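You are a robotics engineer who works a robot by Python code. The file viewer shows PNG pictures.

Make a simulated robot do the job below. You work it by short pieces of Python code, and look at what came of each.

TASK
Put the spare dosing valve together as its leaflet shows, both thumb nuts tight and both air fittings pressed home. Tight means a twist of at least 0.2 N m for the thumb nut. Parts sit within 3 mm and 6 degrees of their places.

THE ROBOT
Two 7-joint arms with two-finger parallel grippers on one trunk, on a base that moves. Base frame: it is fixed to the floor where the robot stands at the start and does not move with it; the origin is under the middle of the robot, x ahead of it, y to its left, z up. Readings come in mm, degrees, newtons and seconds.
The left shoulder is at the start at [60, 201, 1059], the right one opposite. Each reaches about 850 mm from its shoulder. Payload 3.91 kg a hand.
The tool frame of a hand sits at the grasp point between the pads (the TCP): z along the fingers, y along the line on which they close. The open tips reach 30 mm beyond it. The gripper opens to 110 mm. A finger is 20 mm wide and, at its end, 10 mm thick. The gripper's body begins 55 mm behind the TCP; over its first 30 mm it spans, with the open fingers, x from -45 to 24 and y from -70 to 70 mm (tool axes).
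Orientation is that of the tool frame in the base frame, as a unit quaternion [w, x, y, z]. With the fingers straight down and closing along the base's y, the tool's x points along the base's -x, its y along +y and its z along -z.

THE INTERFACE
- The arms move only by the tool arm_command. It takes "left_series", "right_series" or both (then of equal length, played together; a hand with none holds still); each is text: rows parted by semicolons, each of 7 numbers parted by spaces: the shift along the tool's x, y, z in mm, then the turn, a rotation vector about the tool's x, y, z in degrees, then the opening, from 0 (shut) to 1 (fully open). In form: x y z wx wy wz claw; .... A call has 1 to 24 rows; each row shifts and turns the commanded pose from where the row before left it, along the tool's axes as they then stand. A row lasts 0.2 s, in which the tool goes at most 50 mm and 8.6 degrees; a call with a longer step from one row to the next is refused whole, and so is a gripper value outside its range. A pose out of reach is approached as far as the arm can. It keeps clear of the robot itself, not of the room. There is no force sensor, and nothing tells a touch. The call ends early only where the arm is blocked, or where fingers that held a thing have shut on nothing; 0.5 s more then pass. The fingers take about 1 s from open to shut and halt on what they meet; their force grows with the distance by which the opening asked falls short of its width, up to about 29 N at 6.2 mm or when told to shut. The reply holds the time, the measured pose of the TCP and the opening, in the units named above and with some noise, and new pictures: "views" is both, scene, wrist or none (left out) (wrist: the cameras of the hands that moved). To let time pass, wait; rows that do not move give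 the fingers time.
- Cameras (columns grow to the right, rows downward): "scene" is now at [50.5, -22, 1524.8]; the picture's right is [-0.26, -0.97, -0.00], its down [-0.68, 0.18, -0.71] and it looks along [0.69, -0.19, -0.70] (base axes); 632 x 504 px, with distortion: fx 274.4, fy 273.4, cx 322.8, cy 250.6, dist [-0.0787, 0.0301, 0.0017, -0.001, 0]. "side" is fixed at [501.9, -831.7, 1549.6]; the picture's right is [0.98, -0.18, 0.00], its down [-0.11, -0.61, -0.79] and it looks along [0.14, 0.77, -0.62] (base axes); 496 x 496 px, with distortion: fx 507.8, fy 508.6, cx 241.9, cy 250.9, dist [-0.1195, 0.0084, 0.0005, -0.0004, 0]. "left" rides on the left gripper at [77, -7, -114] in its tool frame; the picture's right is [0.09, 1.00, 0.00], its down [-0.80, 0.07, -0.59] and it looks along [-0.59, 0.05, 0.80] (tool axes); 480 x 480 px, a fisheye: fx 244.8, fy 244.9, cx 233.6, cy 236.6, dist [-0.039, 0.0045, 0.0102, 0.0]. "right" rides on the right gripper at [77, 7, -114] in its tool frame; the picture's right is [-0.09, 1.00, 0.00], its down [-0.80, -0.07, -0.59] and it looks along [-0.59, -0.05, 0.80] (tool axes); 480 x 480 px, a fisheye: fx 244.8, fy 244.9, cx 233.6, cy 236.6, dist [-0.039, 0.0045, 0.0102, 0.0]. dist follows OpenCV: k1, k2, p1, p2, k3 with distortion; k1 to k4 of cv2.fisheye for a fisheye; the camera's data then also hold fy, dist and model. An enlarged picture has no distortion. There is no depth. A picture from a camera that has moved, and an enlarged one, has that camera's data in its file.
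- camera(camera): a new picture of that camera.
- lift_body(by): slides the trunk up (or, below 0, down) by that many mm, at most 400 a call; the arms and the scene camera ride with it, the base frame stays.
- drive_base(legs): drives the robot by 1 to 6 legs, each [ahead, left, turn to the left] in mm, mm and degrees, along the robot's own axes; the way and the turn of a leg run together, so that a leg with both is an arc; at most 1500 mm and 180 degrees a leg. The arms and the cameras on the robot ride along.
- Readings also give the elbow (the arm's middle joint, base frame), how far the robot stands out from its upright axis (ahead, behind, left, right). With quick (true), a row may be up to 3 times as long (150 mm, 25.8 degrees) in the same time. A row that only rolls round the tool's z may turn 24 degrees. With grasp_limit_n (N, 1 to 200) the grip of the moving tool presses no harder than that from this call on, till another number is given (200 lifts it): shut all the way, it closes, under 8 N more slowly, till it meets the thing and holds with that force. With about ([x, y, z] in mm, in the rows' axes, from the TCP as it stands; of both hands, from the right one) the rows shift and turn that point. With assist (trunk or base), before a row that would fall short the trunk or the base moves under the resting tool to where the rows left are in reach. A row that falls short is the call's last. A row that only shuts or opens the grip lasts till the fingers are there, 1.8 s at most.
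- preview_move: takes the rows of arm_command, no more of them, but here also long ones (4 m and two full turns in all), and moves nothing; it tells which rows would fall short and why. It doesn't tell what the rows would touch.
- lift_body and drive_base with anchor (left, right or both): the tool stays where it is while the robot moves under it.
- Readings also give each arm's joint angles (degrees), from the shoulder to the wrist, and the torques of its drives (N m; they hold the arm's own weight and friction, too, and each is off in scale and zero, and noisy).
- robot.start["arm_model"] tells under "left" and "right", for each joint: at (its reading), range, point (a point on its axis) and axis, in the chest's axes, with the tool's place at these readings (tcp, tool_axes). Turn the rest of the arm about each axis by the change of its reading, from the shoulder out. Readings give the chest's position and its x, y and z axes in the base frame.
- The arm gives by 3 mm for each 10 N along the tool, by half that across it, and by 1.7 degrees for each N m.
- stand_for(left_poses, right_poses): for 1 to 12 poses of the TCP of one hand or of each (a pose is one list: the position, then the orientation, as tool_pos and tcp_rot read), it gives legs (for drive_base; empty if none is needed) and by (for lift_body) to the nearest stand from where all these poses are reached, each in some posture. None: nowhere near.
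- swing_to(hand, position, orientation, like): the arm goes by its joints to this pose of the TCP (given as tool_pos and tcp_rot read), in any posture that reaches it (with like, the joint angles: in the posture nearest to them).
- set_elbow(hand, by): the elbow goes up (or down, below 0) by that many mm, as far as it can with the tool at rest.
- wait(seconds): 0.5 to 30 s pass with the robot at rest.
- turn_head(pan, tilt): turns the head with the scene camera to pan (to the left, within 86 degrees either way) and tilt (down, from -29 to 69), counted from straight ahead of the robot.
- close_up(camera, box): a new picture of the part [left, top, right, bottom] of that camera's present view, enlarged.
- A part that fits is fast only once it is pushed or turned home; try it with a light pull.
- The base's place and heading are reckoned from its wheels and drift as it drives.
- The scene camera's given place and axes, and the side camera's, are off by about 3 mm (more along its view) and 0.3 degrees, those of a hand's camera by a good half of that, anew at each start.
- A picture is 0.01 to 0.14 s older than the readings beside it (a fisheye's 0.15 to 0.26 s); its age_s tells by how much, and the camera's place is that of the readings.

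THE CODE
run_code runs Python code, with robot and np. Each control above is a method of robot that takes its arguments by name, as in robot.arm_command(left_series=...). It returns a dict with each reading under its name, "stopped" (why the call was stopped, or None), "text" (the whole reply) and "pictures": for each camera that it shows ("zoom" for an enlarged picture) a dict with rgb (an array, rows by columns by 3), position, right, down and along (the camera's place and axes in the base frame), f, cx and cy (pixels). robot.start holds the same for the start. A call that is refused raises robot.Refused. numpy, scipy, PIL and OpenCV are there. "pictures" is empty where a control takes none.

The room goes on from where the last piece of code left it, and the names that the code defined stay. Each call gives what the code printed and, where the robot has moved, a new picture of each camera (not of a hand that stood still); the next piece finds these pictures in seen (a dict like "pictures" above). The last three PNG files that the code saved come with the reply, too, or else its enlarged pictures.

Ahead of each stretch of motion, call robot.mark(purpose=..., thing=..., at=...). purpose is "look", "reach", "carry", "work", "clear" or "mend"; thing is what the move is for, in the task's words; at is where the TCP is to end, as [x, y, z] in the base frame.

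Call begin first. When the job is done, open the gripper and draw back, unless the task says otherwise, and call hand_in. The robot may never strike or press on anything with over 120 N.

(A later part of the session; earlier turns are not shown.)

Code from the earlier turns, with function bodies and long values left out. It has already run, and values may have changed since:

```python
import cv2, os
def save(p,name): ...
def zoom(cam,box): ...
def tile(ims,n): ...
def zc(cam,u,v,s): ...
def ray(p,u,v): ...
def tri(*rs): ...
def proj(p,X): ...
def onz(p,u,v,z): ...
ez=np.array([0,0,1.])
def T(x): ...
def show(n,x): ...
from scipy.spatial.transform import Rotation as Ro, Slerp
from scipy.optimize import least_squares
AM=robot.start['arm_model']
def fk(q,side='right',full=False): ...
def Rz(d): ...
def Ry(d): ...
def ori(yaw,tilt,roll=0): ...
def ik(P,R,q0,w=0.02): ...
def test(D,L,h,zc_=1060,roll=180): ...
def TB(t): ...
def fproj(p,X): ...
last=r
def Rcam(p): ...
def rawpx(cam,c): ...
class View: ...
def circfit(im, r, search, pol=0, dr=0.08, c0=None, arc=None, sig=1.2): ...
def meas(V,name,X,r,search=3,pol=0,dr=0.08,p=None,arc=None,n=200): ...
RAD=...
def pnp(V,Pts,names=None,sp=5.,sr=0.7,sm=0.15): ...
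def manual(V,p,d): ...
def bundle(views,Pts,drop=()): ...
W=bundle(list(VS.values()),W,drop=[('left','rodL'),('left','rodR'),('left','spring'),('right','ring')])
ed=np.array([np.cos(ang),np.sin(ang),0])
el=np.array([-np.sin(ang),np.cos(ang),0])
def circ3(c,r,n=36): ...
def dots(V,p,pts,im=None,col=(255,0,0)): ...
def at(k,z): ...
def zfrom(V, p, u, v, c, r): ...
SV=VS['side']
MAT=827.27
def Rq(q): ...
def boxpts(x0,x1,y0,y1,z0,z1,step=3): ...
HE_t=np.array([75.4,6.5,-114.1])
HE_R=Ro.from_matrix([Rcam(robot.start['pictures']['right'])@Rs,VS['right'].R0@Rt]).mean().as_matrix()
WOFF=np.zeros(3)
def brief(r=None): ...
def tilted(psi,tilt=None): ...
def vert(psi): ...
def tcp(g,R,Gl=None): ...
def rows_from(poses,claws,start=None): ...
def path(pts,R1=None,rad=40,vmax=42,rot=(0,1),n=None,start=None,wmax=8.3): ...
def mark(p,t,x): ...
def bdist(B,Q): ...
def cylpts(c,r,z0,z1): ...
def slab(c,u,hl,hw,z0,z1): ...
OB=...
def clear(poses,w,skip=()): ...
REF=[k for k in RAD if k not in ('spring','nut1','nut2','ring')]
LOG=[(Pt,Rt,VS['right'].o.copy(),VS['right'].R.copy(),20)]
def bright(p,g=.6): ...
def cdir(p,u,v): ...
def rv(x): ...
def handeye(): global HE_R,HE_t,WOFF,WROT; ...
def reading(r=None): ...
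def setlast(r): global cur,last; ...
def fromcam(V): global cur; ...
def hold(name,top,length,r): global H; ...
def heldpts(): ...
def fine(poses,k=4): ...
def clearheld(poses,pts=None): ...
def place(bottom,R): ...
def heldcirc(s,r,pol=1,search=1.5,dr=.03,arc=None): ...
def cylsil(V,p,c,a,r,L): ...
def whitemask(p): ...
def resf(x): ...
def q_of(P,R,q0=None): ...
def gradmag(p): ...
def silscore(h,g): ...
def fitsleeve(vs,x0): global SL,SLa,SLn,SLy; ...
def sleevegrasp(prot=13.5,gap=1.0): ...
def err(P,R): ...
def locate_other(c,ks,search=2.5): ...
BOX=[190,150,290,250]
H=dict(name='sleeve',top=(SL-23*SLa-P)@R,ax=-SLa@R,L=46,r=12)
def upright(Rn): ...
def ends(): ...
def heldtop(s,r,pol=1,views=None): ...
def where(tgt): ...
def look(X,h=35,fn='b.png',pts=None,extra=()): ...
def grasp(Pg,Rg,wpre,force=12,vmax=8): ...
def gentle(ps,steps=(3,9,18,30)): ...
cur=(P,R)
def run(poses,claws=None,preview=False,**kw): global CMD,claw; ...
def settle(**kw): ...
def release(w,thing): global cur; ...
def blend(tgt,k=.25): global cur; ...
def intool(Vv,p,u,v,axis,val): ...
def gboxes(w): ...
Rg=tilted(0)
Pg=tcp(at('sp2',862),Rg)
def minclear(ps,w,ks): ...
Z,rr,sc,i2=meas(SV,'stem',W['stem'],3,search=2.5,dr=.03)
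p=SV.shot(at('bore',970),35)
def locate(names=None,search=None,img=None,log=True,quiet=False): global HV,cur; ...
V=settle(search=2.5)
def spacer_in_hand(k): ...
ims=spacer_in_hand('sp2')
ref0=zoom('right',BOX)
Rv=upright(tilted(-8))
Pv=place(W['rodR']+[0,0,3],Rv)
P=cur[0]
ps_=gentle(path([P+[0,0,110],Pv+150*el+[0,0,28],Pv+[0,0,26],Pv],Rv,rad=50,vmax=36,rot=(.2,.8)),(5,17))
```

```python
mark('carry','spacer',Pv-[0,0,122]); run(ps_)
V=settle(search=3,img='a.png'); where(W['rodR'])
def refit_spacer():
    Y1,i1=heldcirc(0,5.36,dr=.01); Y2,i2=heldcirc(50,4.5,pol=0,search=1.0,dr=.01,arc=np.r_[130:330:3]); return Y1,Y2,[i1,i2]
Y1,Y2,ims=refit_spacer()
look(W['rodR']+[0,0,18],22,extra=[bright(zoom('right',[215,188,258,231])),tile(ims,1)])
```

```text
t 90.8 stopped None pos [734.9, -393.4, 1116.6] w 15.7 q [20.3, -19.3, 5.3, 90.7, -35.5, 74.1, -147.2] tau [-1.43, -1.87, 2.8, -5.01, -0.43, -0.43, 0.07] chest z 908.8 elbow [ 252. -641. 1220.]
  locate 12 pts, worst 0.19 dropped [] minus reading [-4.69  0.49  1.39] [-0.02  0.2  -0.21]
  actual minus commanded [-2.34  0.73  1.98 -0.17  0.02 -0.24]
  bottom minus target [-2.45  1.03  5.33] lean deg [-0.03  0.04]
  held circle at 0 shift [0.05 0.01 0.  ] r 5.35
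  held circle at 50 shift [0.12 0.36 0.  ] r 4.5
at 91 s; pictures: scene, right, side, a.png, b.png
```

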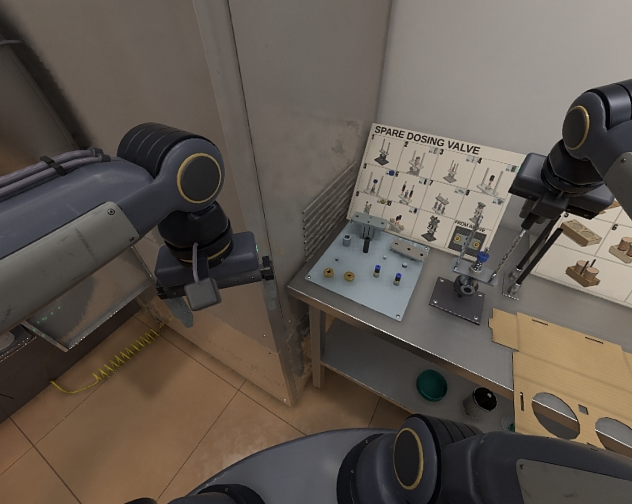

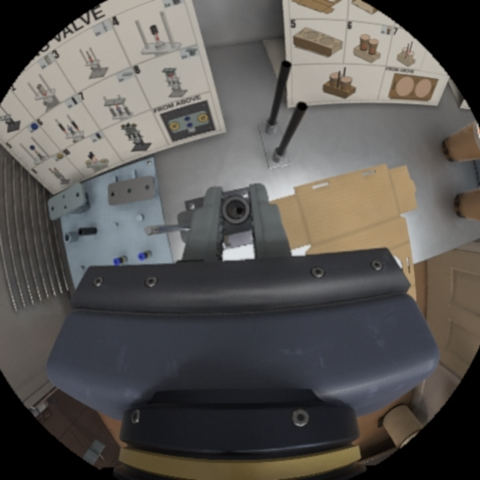

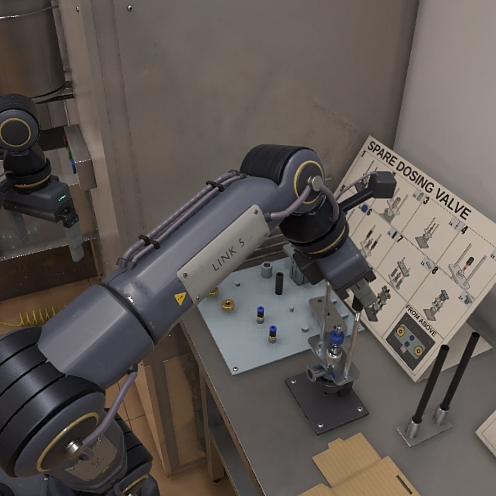

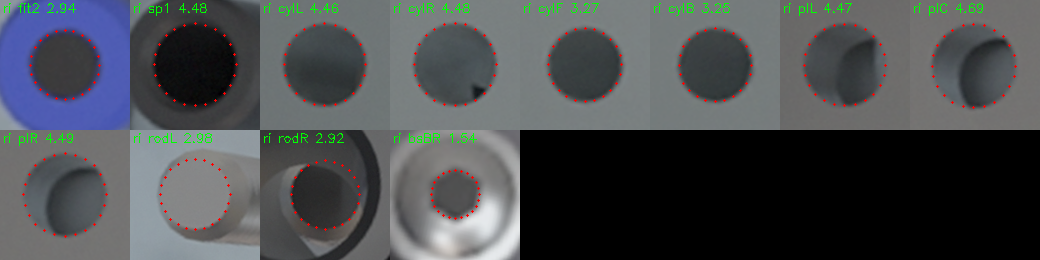

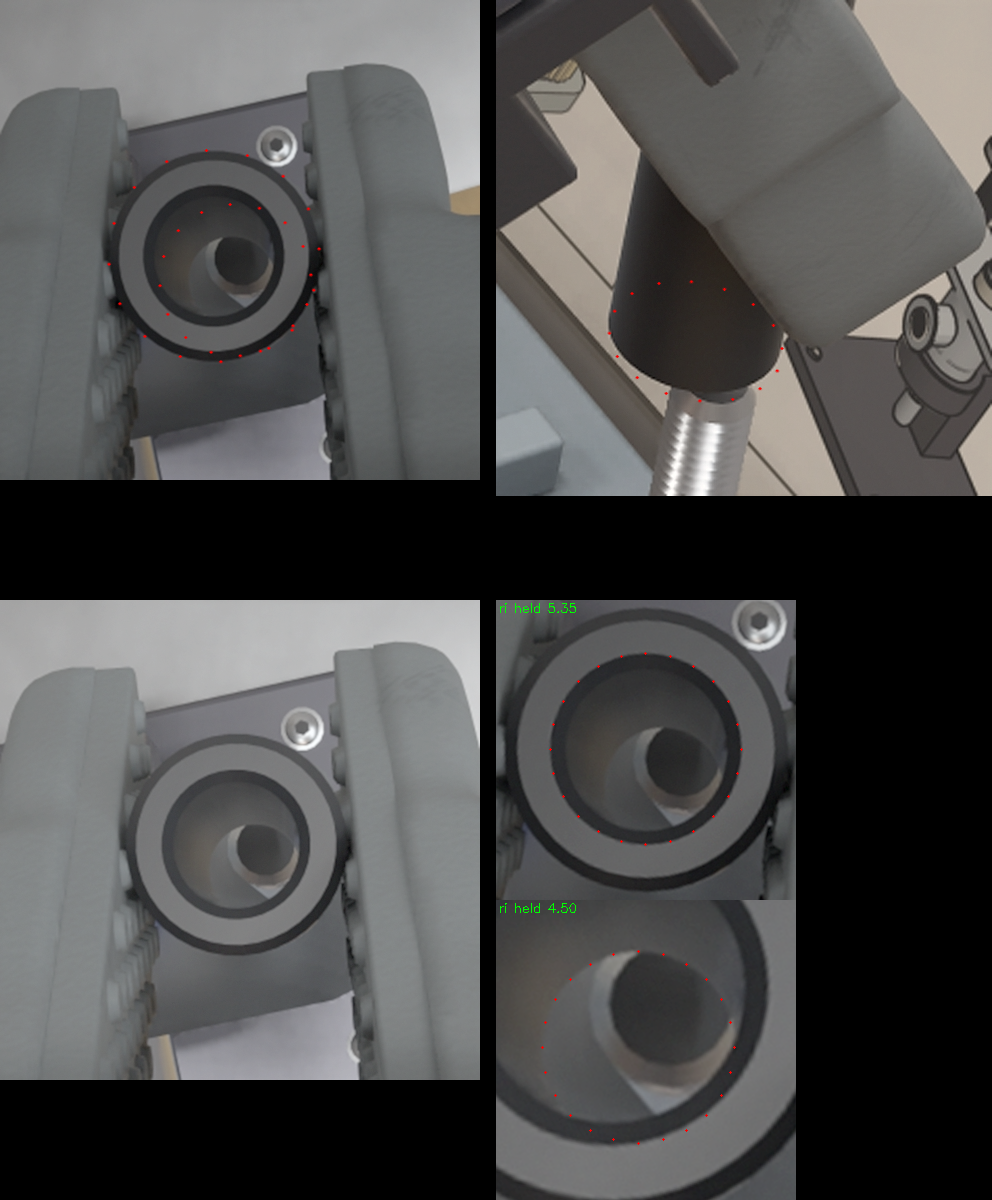

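```python
def setaxis(Y1,Y2):
    a=Y1-Y2; H['ax']=(a/np.linalg.norm(a))@cur[1]; H['top']=(Y1-cur[0])@cur[1]
setaxis(Y1,Y2); Rv=upright(tilted(-8)); Pv=place(W['rodR']+[0,0,1.5],Rv)
run(path([Pv],Rv,n=2)); NR=[k for k in REF if k!='rodR']
V=settle(names=NR,search=3); where(W['rodR'])
Y1,Y2,ims=refit_spacer(); save(tile([ims[1],SV.shot(W['rodR']+[0,0,5],15)],2),'b.png')
```

```text
t 92.2 stopped None pos [737.9, -393.3, 1110.8] w 15.7 q [20.4, -19.1, 5.0, 91.5, -36.1, 73.0, -147.0] tau [-1.19, -2.01, 2.65, -4.72, -0.43, -0.52, 0.07] chest z 908.7 elbow [ 250. -641. 1222.]
  locate 9 pts, worst 0.12 dropped ['bsBL', 'bsBR'] minus reading [-4.64  0.35  2.13] [ 0.03  0.17 -0.16]
  actual minus commanded [-1.67  0.55  0.65 -0.26 -0.29 -0.18]
  bottom minus target [ 0.92 -0.22  0.2 ] lean deg [-0.31  0.09]
  held circle at 0 shift [0. 0. 0.] r 5.35
  held circle at 50 shift [-0.01 -0.03  0.  ] r 4.53
at 93 s; pictures: scene, right, side, b.png
```

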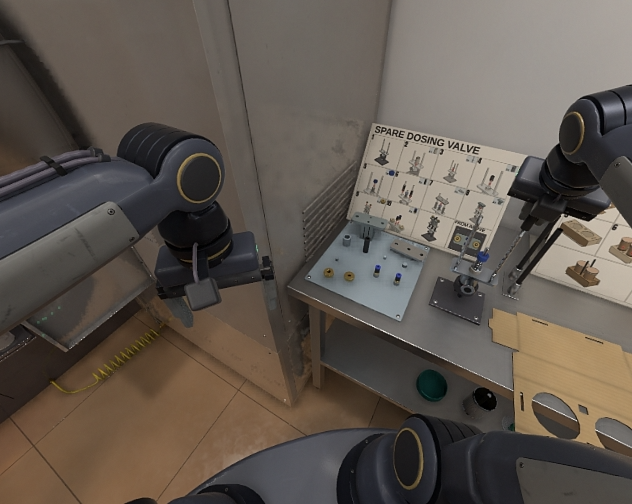

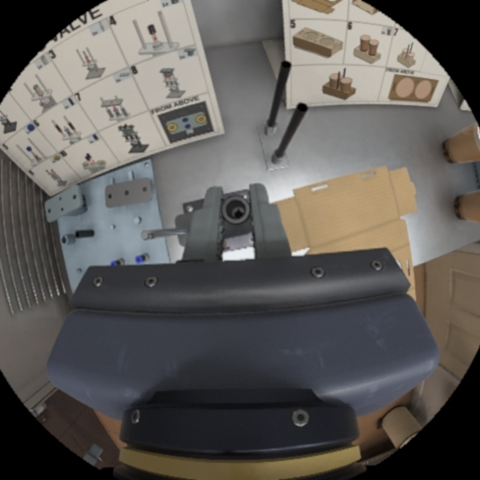

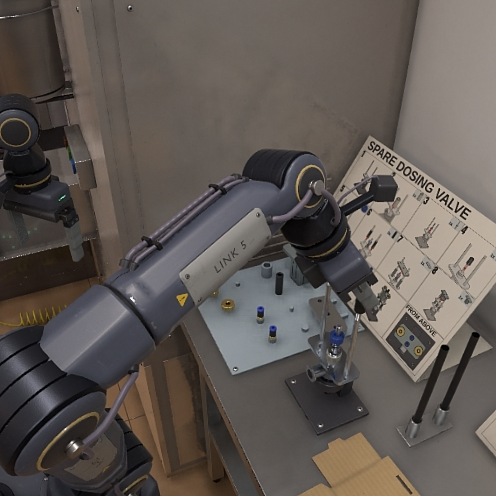

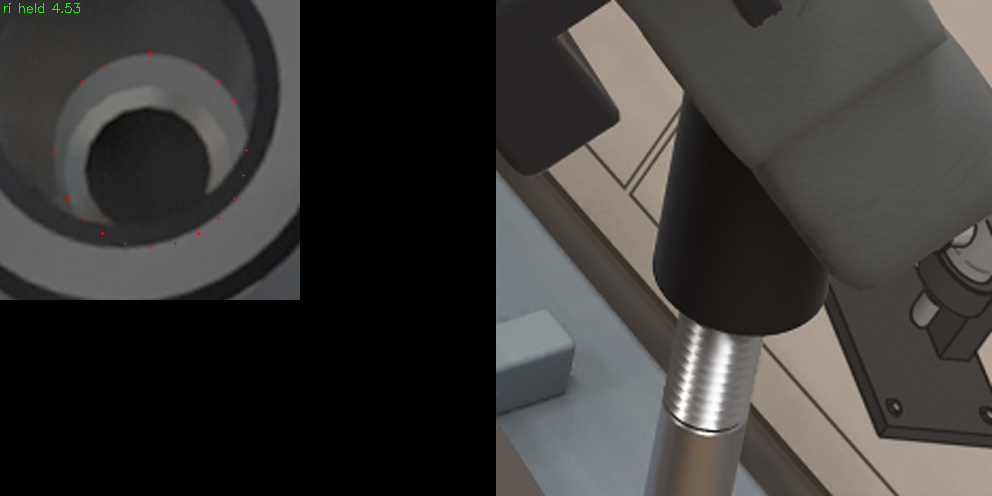

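```python
def thread_spacer(k,zb):
    P1=place(W[k]-[0,0,10],Rv); run(path([P1],Rv,vmax=4))
    V=locate(names=[x for x in REF if x!=k],search=3,log=False); e=where(W[k]); P,R=cur; X=P+R@H['top']
    Y1,i1=heldcirc(0,5.36,dr=.02)
    assert e[2]<-7.5 and np.linalg.norm(Y1-X)<.6
    blend(P1,.5); P2=place(at(k,zb),Rv); ps=path([P2],Rv,vmax=18); clear(fine(ps),22)
    run(ps); V=settle(search=3); where(at(k,932.17)); look(at(k,975),40)
blend(Pv,.3); thread_spacer('rodR',949.5)
```

```text
t 94.1 stopped None pos [736.8, -394.1, 1101.1] w 15.7 q [20.6, -19.2, 4.7, 93.3, -36.4, 72.0, -146.1] tau [-1.34, -2.28, 2.01, -5.04, -0.35, -0.41, 0.0] chest z 908.8 elbow [ 250. -641. 1222.]
  locate 10 pts, worst 0.16 dropped ['bsBL'] minus reading [-4.26  0.82  1.74] [-0.01  0.14 -0.22]
  bottom minus target [ -0.44  -0.09 -10.24] lean deg [0.16 0.28]
  held circle at 0 shift [0.01 0.   0.  ] r 5.34
  clearance {'stack': 1.5, 'stem': 5.3, 'rodR': 6.7, 'rodL': 14.3, 'flange': 31.6, 'port': 53.7}
t 96.0 stopped None pos [737.8, -394.2, 993.6] w 15.7 q [22.0, -19.2, -1.3, 112.1, -39.9, 52.3, -140.0] tau [-1.22, -2.23, 2.19, -4.8, -0.38, -0.47, 0.03] chest z 908.7 elbow [ 251. -642. 1222.]
  locate 11 pts, worst 0.18 dropped [] minus reading [-4.95  0.8   1.04] [ 0.03  0.09 -0.17]
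  actual minus commanded [-1.84 -0.41  0.94 -0.18  0.   -0.58]
  bottom minus target [-0.21  0.27 17.83] lean deg [ 0.13 -0.37]
at 97 s; pictures: scene, right, side, b.png
```

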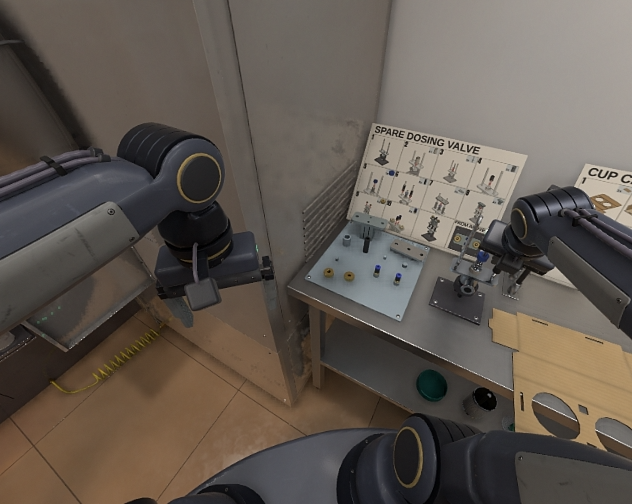

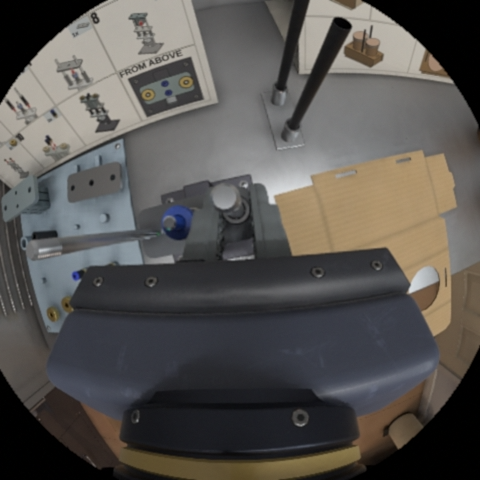

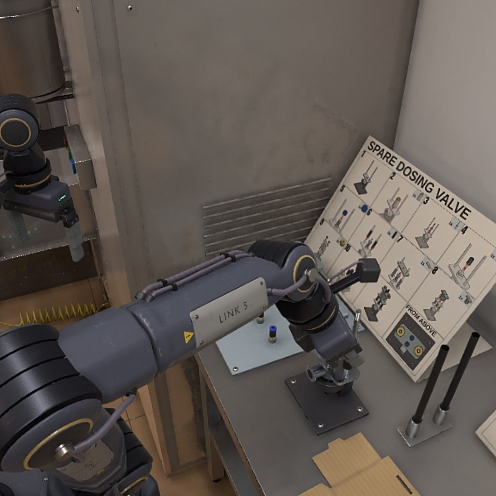

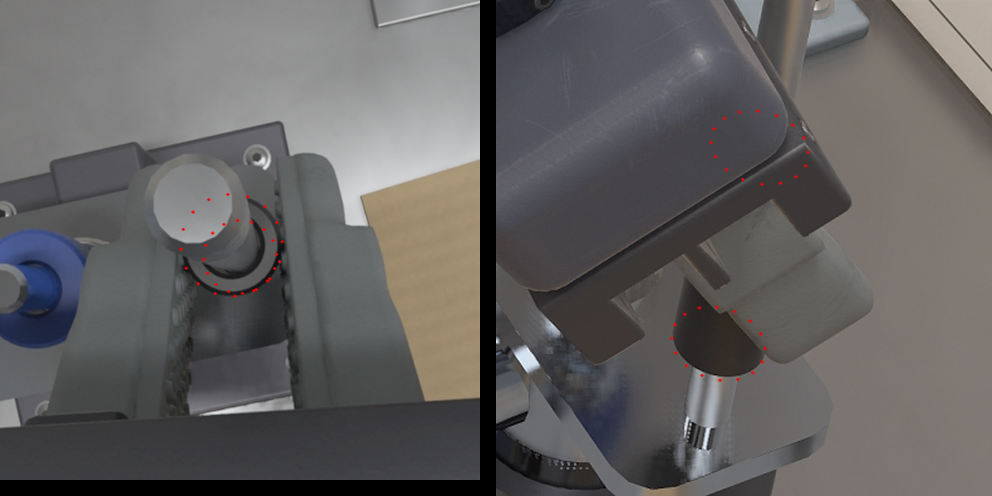

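```python
OB['spR']=cylpts('rodR',8,932,983.2)
def hd(psi): return np.cos(np.radians(psi))*ed+np.sin(np.radians(psi))*el
P,R=cur; Rg=tilted(6); Pg=tcp(at('sp1',862),Rg)
ps_=path([P-56*hd(-8)+[0,0,20],P-55*ed+165*el+[0,0,10],Pg+[0,0,65]-25*ed,Pg+[0,0,14]-6*ed],Rg,rad=25,vmax=32,rot=(.2,.85))
clear(fine(ps_),22); print(len(ps_),minclear(ps_[2:],26,['rodL','cyl','wall']))
release(21,'spacer'); mark('reach','spacer',Pg); run(ps_,[21/110]*3+[28/110]*(len(ps_)-3))
REF.remove('sp1'); V=settle(search=3,img='a.png'); err(*ps_[-1])
p=SV.shot(at('bore',965),55)
save(tile([bright(V.shot(W['sp1'],35)),dots(SV,p,circ3(at('rodR',983.1),7.1))],2),'b.png')
```

```text
clearance {'sp1': 1.8, 'spR': 3.0, 'stack': 3.4, 'stem': 5.3, 'rodR': 7.0, 'rodL': 15.7}
16 21.11482884737048
t 97.9 stopped None pos [738.0, -394.0, 993.9] w 20.4 q [22.0, -19.1, -1.4, 111.8, -39.7, 52.6, -140.1] tau [-1.36, -2.33, 2.32, -4.77, -0.38, -0.45, 0.05] chest z 908.7 elbow [ 251. -636. 1223.]
t 101.5 stopped None pos [710.1, -92.5, 884.9] w 27.7 q [16.0, 26.2, 29.3, 98.5, -71.5, 58.1, -96.9] tau [-4.67, -9.38, 3.95, -3.39, -0.64, -0.16, 0.07] chest z 907.7 elbow [ 479. -520. 1177.]
  locate 9 pts, worst 0.11 dropped [] minus reading [-3.14  0.07  1.06] [ 0.04  0.04 -0.23]
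  actual minus commanded [ 1.22 -2.17 -0.86 -0.39 -0.11 -0.42]
  pose error [-0.   -1.08 -0.84] [-0.2  -0.11  0.16]
at 102 s; pictures: scene, right, side, a.png, b.png
```

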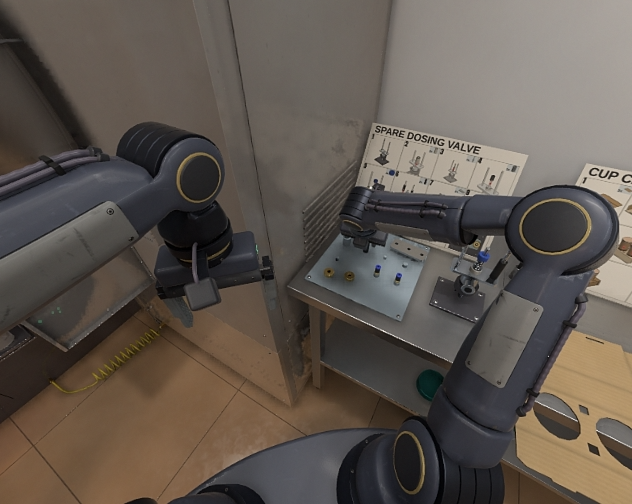

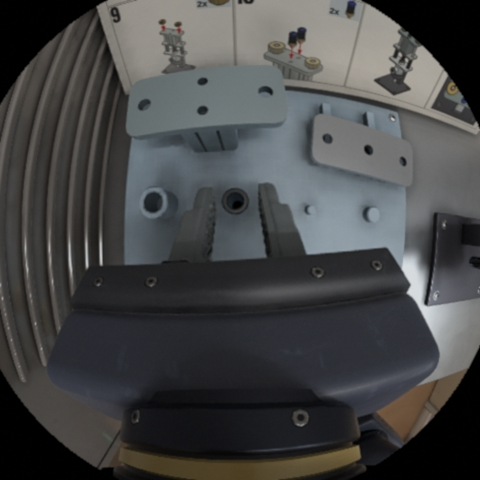

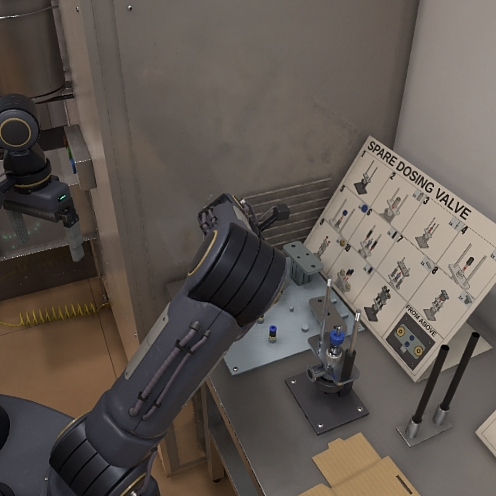

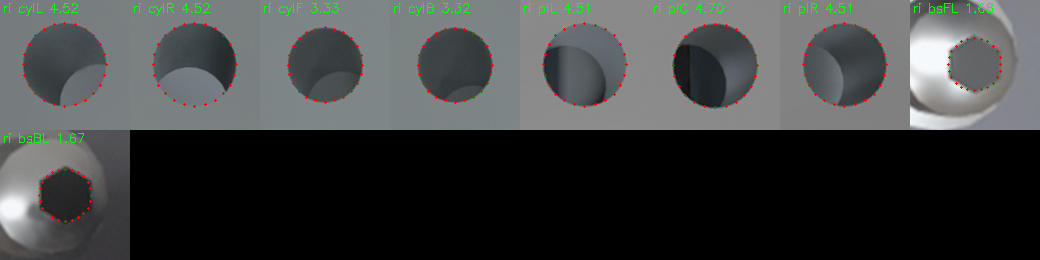

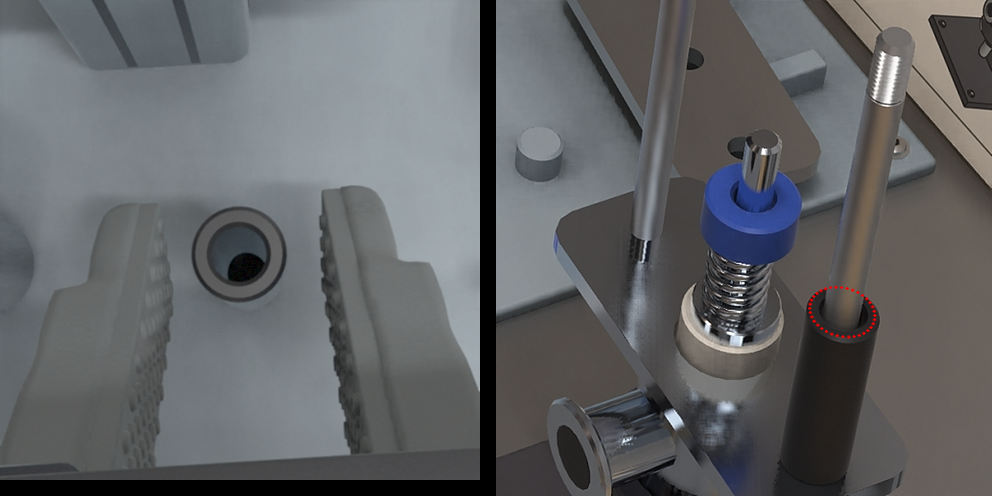

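```python
blend(ps_[-1][0]); grasp(Pg,Rg,23,force=12)
V=settle(search=2.5); err(Pg,Rg)
ims=spacer_in_hand('sp1')
assert 15<last['right_grip_width']<16.5
Rv=upright(tilted(2)); Pv=place(W['rodL']+[0,0,3.5],Rv); P=cur[0]; Pf=Pv+TB([1.7,-.8,-1.6])
ps_=gentle(path([P+[0,0,110],Pf+90*el+[0,0,28],Pf+[0,0,26],Pf],Rv,rad=45,vmax=34,rot=(.2,.8)),(3,9,18))
clear(fine(ps_),16); clearheld(ps_)
mark('carry','spacer',Pv-[0,0,122]); run(ps_)
V=settle(names=[k for k in REF if k!='rodL'],search=3,img='a.png')
Y1,Y2,ims=refit_spacer(); setaxis(Y1,Y2); where(W['rodL'])
save(tile(ims+[SV.shot(W['rodL']+[0,0,5],15)],3),'b.png')
```

```text
clearance {'sp1': 3.3, 'mat': 15.0, 'ncup': 23.5, 'cyl': 28.9, 'plate': 39.7, 'fit1': 44.1}
t 104.2 stopped None pos [714.9, -90.1, 873.5] w 15.4 q [16.5, 27.6, 28.5, 98.2, -72.4, 56.5, -96.4] tau [-4.42, -9.52, 4.28, -3.51, -0.55, -0.14, 0.02] chest z 907.7 elbow [ 484. -514. 1175.]
  locate 9 pts, worst 0.11 dropped [] minus reading [-2.19 -0.4   0.33] [ 0.09  0.13 -0.09]
  actual minus commanded [ 1.52 -2.    0.17 -0.24  0.22 -0.28]
  pose error [0.27 0.03 1.03] [0.15 0.32 0.14]
[-0.08  0.03  1.01] 5.345855884290863
  held circle at 50 shift [0.02 0.09 0.  ] r 4.55
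  clearance {'mat': 16.7, 'rodL': 18.3, 'ncup': 27.2, 'cyl': 27.7, 'plate': 43.2, 'fit1': 46.1}
  load clearance {'rodL': 2.9, 'cyl': 37.9, 'ncup': 40.8, 'plate': 57.9, 'rodR': 63.3}
t 108.5 stopped None pos [721.4, -321.5, 1113.5] w 15.4 q [27.1, -15.1, 18.5, 89.7, -31.9, 72.5, -148.9] tau [-1.85, -3.48, 1.61, -4.83, -0.38, -0.49, 0.04] chest z 907.7 elbow [ 274. -625. 1229.]
  locate 13 pts, worst 0.14 dropped [] minus reading [-3.82 -0.    2.24] [ 0.1   0.   -0.14]
  actual minus commanded [-1.57 -1.    0.57 -0.38  0.27 -0.56]
  held circle at 0 shift [0.03 0.   0.  ] r 5.34
  held circle at 50 shift [0.14 0.16 0.  ] r 4.57
  bottom minus target [-1.1  -0.96  1.22] lean deg [-0.07 -0.04]
at 109 s; pictures: scene, right, side, a.png, b.png
```

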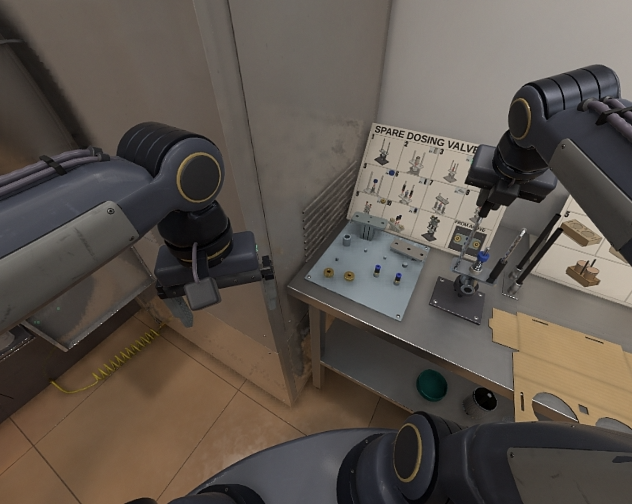

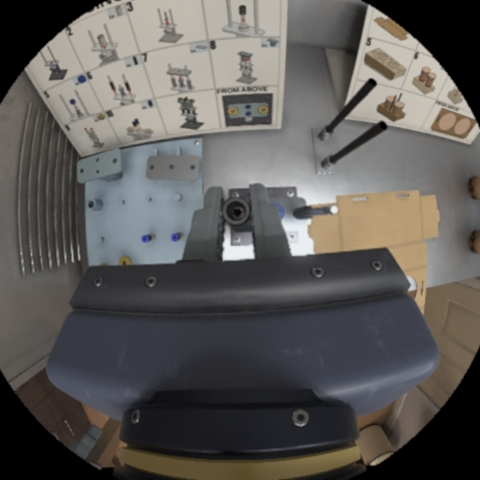

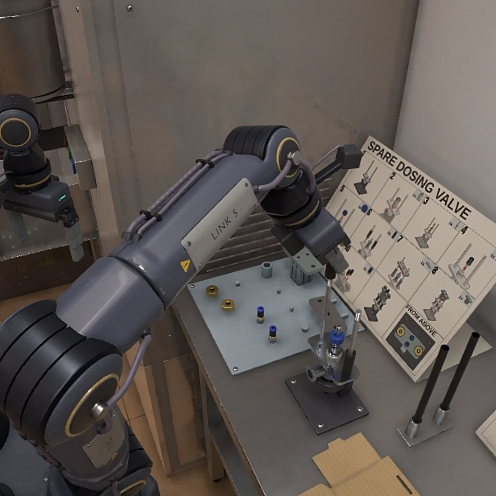

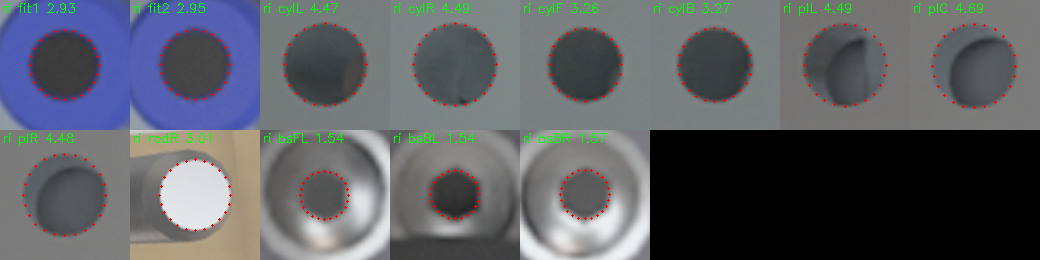

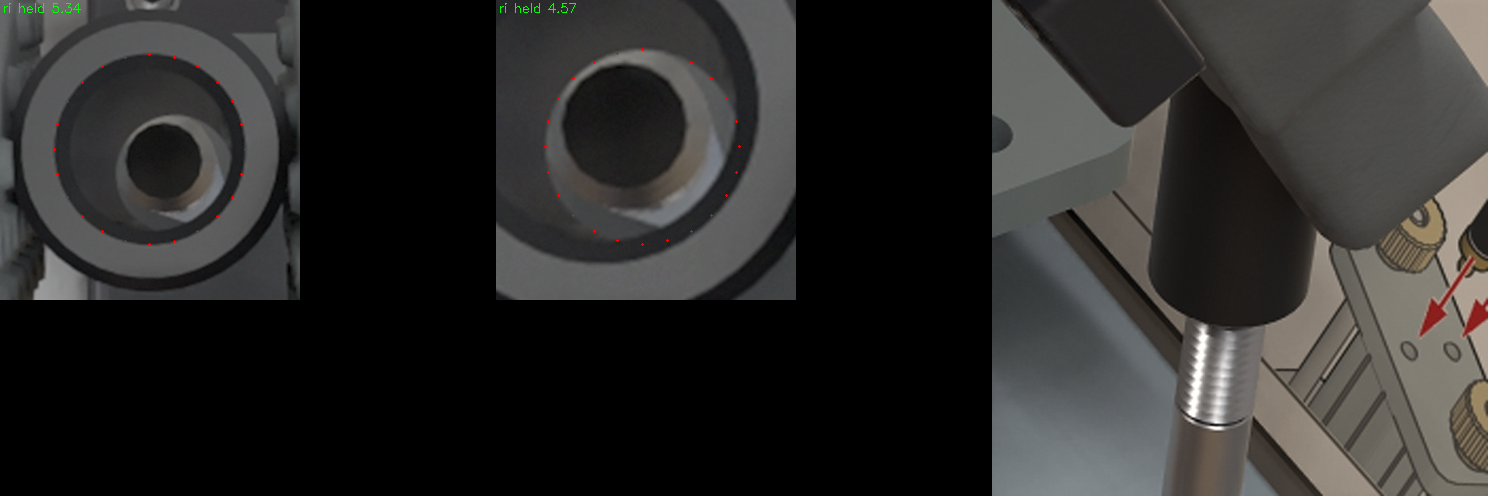

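```python
def thread_spacer(k,zb):
    P0_=place(W[k]+[0,0,.8],Rv); P1=place(W[k]-[0,0,10],Rv); run([(P0_,Rv)]+path([P1],Rv,vmax=4,start=(P0_,Rv)))
    V=locate(names=[x for x in REF if x!=k],search=3,log=False); e=where(W[k]); P,R=cur; X=P+R@H['top']
    Y1,i1=heldcirc(0,5.36,dr=.02)
    assert e[2]<-7.5 and np.linalg.norm(Y1-X)<.6
    blend(P1,.5); P2=place(at(k,zb),Rv); ps=path([P2],Rv,vmax=18); clear(fine(ps),22)
    run(ps); V=settle(search=3); where(at(k,932.17)); look(at(k,975),40)
Rv=upright(tilted(2)); blend(place(W['rodL'],Rv),.2); thread_spacer('rodL',949.5)
```

```text
t 110.3 stopped None pos [722.7, -319.1, 1103.5] w 15.4 q [27.0, -15.3, 18.0, 92.1, -32.1, 70.1, -148.5] tau [-2.02, -3.36, 2.44, -4.67, -0.06, -0.68, 0.06] chest z 906.9 elbow [ 271. -625. 1229.]
  locate 12 pts, worst 0.14 dropped ['bsBL'] minus reading [-4.73 -0.16  3.37] [ 0.13  0.11 -0.15]
  bottom minus target [ 0.1   0.88 -7.91] lean deg [-0.44 -0.12]
  held circle at 0 shift [ 0. -0.  0.] r 5.34
  clearance {'stack': 4.2, 'stem': 6.5, 'rodL': 6.6, 'rodR': 18.5, 'flange': 33.3, 'spR': 40.4}
t 112.3 stopped None pos [723.3, -320.1, 990.8] w 15.4 q [28.4, -14.5, 13.2, 111.0, -36.2, 50.9, -141.9] tau [-1.82, -3.77, 1.58, -4.55, -0.29, -0.51, 0.0] chest z 906.9 elbow [ 276. -620. 1230.]
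  locate 16 pts, worst 0.15 dropped [] minus reading [-4.33  0.78  2.02] [ 0.02 -0.18 -0.21]
  actual minus commanded [-0.82 -0.68 -0.66 -0.32  0.06 -0.14]
  bottom minus target [ 0.2   0.3  14.05] lean deg [0.22 0.06]
at 113 s; pictures: scene, right, side, b.png
```

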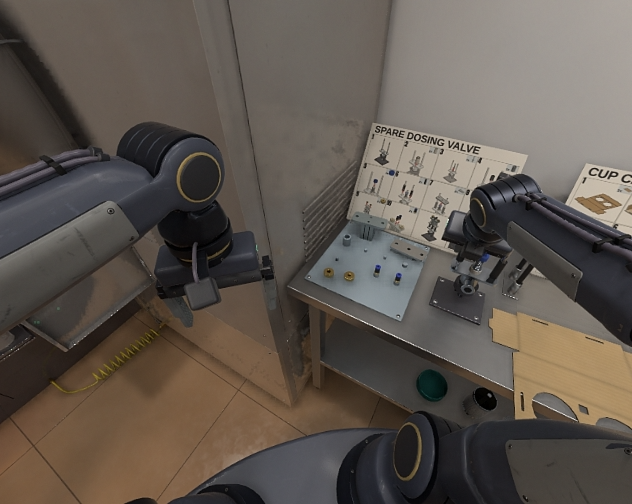

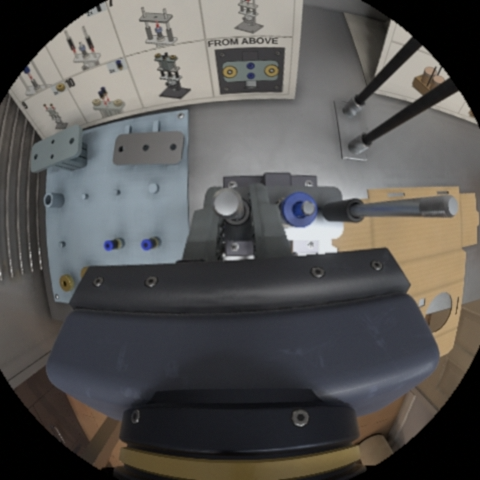

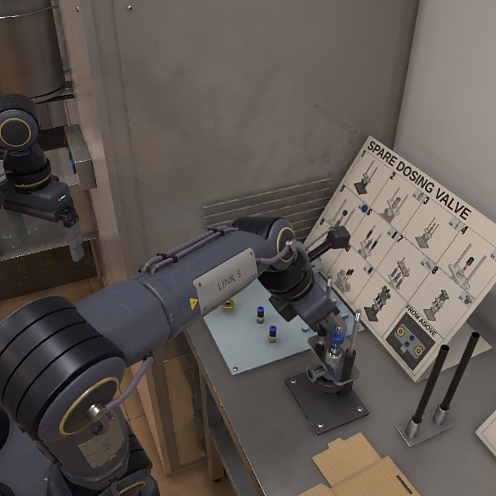

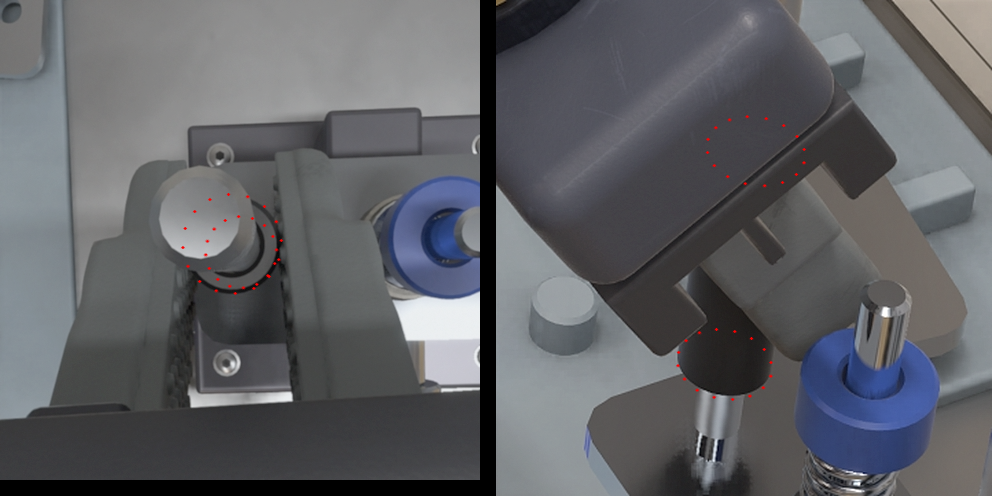

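```python
def topview(Vv,X,half,n=600,grid=10,g=.7):
    p=Vv.shot(X,half*1.15); im=np.ascontiguousarray(bright(Vv.rect(p,X,half,n),g)); k=n/2/half
    for a in np.arange(-(half//grid)*grid,half+.1,grid):
        for b in np.arange(-(half//grid)*grid,half+.1,grid): cv2.circle(im,(int(round((n-1)/2+a*k)),int(round((n-1)/2+b*k))),1,(255,0,0),-1)
    return im
W['cylC']=(W['cylL']+W['cylR'])/2
save(tile([topview(V,W['plC'],60),topview(V,at('plC',837.27),60),topview(V,W['cylC'],60)],3),'a.png')
```

```text
at 113 s; pictures: a.png
```

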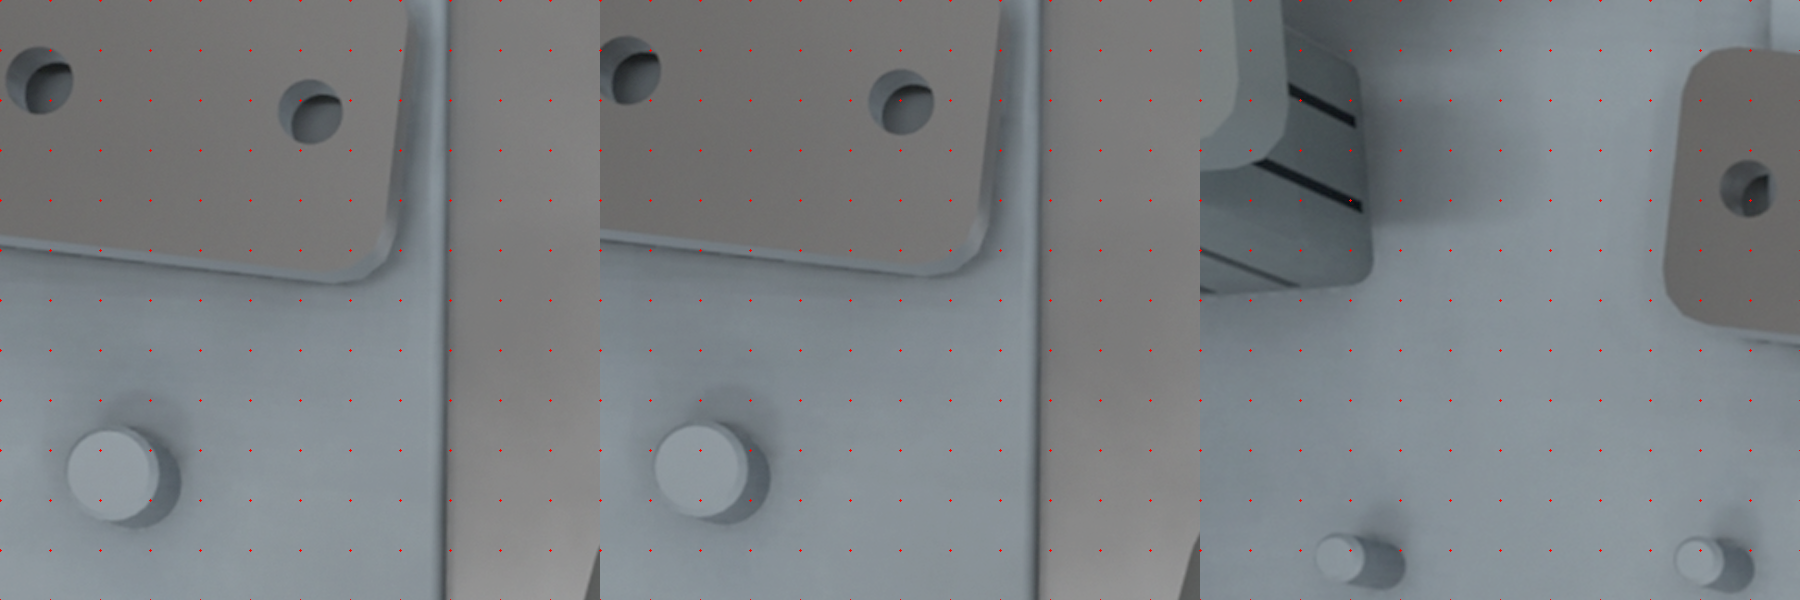

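```python
V=HV
save(tile([topview(V,W['plC'],60),topview(V,at('plC',837.27),60),topview(V,W['cylC'],60)],3),'a.png')
```

```text
at 113 s; pictures: a.png
```

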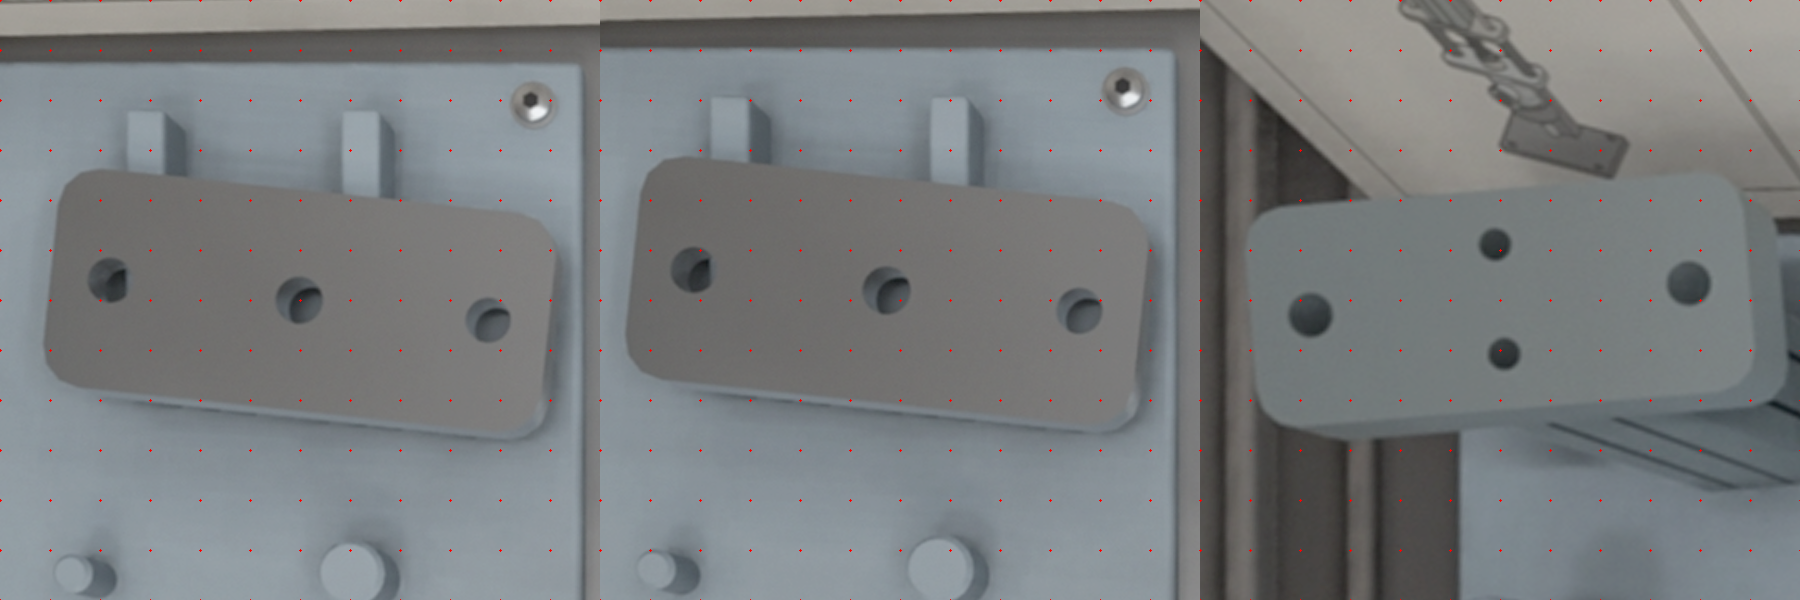

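```python
OB['spL']=cylpts('rodL',8,932,983.2)
upl=(W['plL']-W['plR'])*[1,1,0]; upl/=np.linalg.norm(upl); ucy=(W['cylL']-W['cylR'])*[1,1,0]; ucy/=np.linalg.norm(ucy)
W['plM']=at((W['plL']+W['plR'])/2,843.27)
OB['plate']=slab('plM',upl,50,22,837.3,843.3); OB['cyl']=np.vstack([slab('cylC',ucy,50,22,882.3,890.3),slab('cylC',ucy,20,20,MAT,882)])
OB['rails']=np.vstack([slab(W['plM']+l*el+13*ed,el,4,28,MAT,837.3) for l in (34,-10)])
OB['pegs']=np.vstack([cylpts(k,4,MAT,837.3) for k in ('sp1','sp2')])
for k,X in (('screwBR',W['screwFR']+254*ed),):
    Y,rr,sc,im=meas(V,k,X+3*ed,1.63,search=6,pol=1,dr=.03); print(k,T(Y-W['screwFR']),rr); W[k]=Y; RAD[k]=(1.63,1)
P,R=cur; psi_pl=np.degrees(np.arctan2(*T(-upl)[1::-1])); print(psi_pl)
Rg=tilted(psi_pl,0); Pg=at(W['plM']+12*upl,837.27-4+30)
ps_=path([P-46*hd(2)+[0,0,18],P-38*ed+100*el+[0,0,18],Pg+[0,0,105]+10*el-15*ed,Pg+[0,0,55],Pg+[0,0,16]],Rg,rad=25,vmax=30,rot=(.25,.85))
clear(fine(ps_),[21]*16+[58]*(4*len(ps_)-16)); print(len(ps_),minclear(ps_[3:],58,['rodL','cyl','flange','leaflet'])); run(ps_,preview=True)
```

```text
screwBR [259.99  -0.02   0.  ] 1.6298378647482752
-96.03591490619412
  clearance {'spL': 2.0, 'stack': 3.8, 'rodL': 6.0, 'stem': 7.3, 'plate': 9.2, 'rails': 12.6}
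19 0.006954125692534063
19 every row is in reach
at 113 s; pictures: scene, side, 924_zoom.png
```

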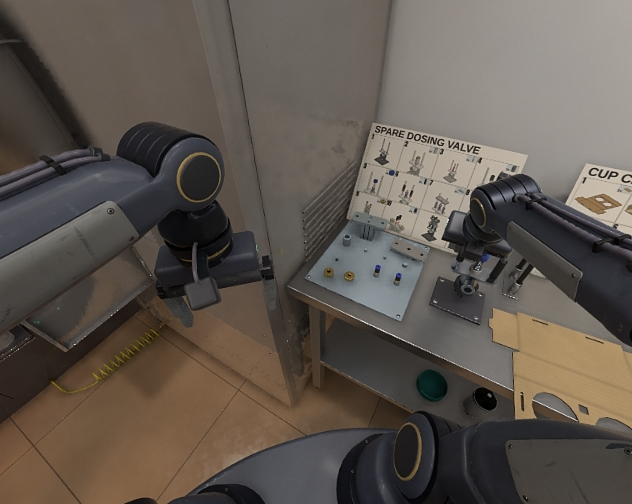

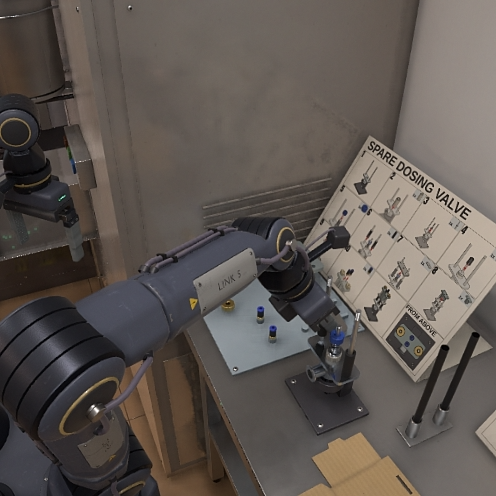

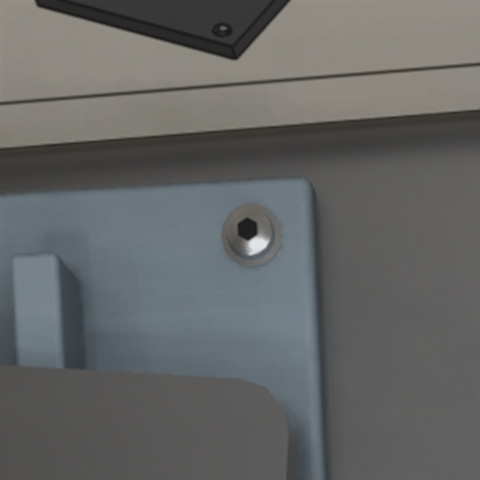

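```python
REF.append('screwBR'); W['screwBL']=W['screwFL']+260*ed; RAD['screwBL']=(1.63,1); REF.append('screwBL')
def ik3(P,R,q0,q3):
    rg=np.array(AM['right']['range'],float); rg[6]=[-400,400]
    def f(q):
        p,r=fk(q); return np.r_[(p-P),3*np.degrees(Ro.from_matrix(r@R.T).as_rotvec()),.2*(q[2]-q3)]
    s=least_squares(f,np.clip(q0,rg[:,0]+1,rg[:,1]-1),bounds=(rg[:,0],rg[:,1])); return s.x,np.linalg.norm(s.fun[:6])
def armclear(P,R,dz=0,q3=15,pts=None):
    Rc=np.array(last['chest axes']).T; c=np.array(last['chest position'])+[0,0,dz]
    q,e=ik3(Rc.T@(P-c),Rc.T@R,np.array([20,25,q3,80,-25,70,-60.]),q3); J=[Rc@p+c for p in fk(q,full=True)[2]]
    pts=np.vstack([OB['rodL'],OB['rodR']]) if pts is None else pts; a,b=J[3],J[5]; t=np.clip((pts-a)@(b-a)/((b-a)@(b-a)),0,1)
    return round(float(np.linalg.norm(pts-a-t[:,None]*(b-a),axis=1).min())),q.round(),round(e,1),T(a).round()
psi_cy=np.degrees(np.arctan2(*T(-ucy)[1::-1])); Rcy=tilted(psi_cy,0); Pcy=at('cylC',900)
for dz in (0,80,150):
    for q3 in (10,25):
        print(dz,q3,'plate',*armclear(Pg,Rg,dz,q3)); print('       cyl',*armclear(Pcy,Rcy,dz,q3))
    print('    top',*armclear(at('bore',1150),tilted(-90,0),dz,10)); print('    nut',*armclear(at('rodR',1085),tilted(-90,0),dz,10))
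print([round(float(bdist(gboxes(58),(OB['rodL']-P_)@R_).min())) for P_,R_ in ps_])
Rc=np.array(last['chest axes']).T; J=[Rc@p+last['chest position']+WOFF for p in fk(last['right_joint angles'],full=True)[2]]
a,b=J[3],J[5]; u=(b-a)/np.linalg.norm(b-a); e1=np.cross(u,ez); e1/=np.linalg.norm(e1); e2=np.cross(u,e1); tt=np.linspace(0,6.283,40)
pts=np.vstack([a+(b-a)*t+45*(np.outer(np.cos(tt),e1)+np.outer(np.sin(tt),e2)) for t in (0,.25,.5,.75,1)])
p=zoom('side',[0,160,336,496]); save(dots(SV,p,pts,im=bright(p,.8)),'a.png')
```

```text
0 10 plate 58 [ 21.  32.  10.  71. -26.  74. -45.] 0.0 [ 507. -512. 1153.]
       cyl 110 [  8.  47.  10.  44. -27.  89. -51.] 0.0 [ 528. -425. 1112.]
0 25 plate 44 [ 30.  34.  25.  71. -34.  77. -41.] 0.0 [ 521. -534. 1138.]
       cyl 90 [ 13.  48.  25.  44. -38.  91. -47.] 0.0 [ 543. -440. 1098.]
    top 254 [ 22.   5.   8.  53. -22. 115. -70.] 1.5 [ 380. -590. 1220.]
    nut 216 [ 36.  -1.  10.  70. -18. 102. -77.] 0.0 [ 350. -602. 1226.]
80 10 plate 78 [ 24.  38.  10.  76. -29.  63. -43.] 0.0 [ 531. -507. 1208.]
       cyl 131 [ 11.  50.  10.  54. -28.  77. -49.] 0.0 [ 541. -427. 1175.]
80 25 plate 65 [ 33.  40.  25.  76. -39.  67. -38.] 0.0 [ 545. -533. 1191.]
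       cyl 108 [ 18.  51.  25.  54. -40.  80. -44.] 0.0 [ 558. -447. 1158.]
    top 282 [ 30.   0.  10.  73. -19.  99. -70.] 0.0 [ 358. -600. 1304.]
    nut 222 [ 41.  -2.  10.  85. -17.  87. -77.] 0.0 [ 344. -602. 1307.]
150 10 plate 94 [ 27.  45.  10.  78. -32.  55. -41.] 0.0 [ 554. -499. 1247.]
       cyl 153 [ 14.  54.  10.  57. -30.  69. -47.] 0.0 [ 556. -423. 1219.]
150 25 plate 81 [ 35.  47.  25.  78. -44.  60. -34.] 0.0 [ 568. -530. 1226.]
       cyl 130 [ 20.  56.  25.  57. -43.  72. -42.] 0.0 [ 573. -445. 1200.]
    top 289 [ 34.  -0.  10.  86. -18.  86. -70.] 0.0 [ 355. -601. 1375.]
    nut 222 [ 44.  -0.  10.  95. -17.  74. -77.] 0.0 [ 355. -601. 1375.]
[21, 26, 22, 22, 35, 50, 61, 66, 67, 63, 61, 61, 63, 65, 64, 59, 60, 60, 60]
at 113 s; pictures: a.png
```

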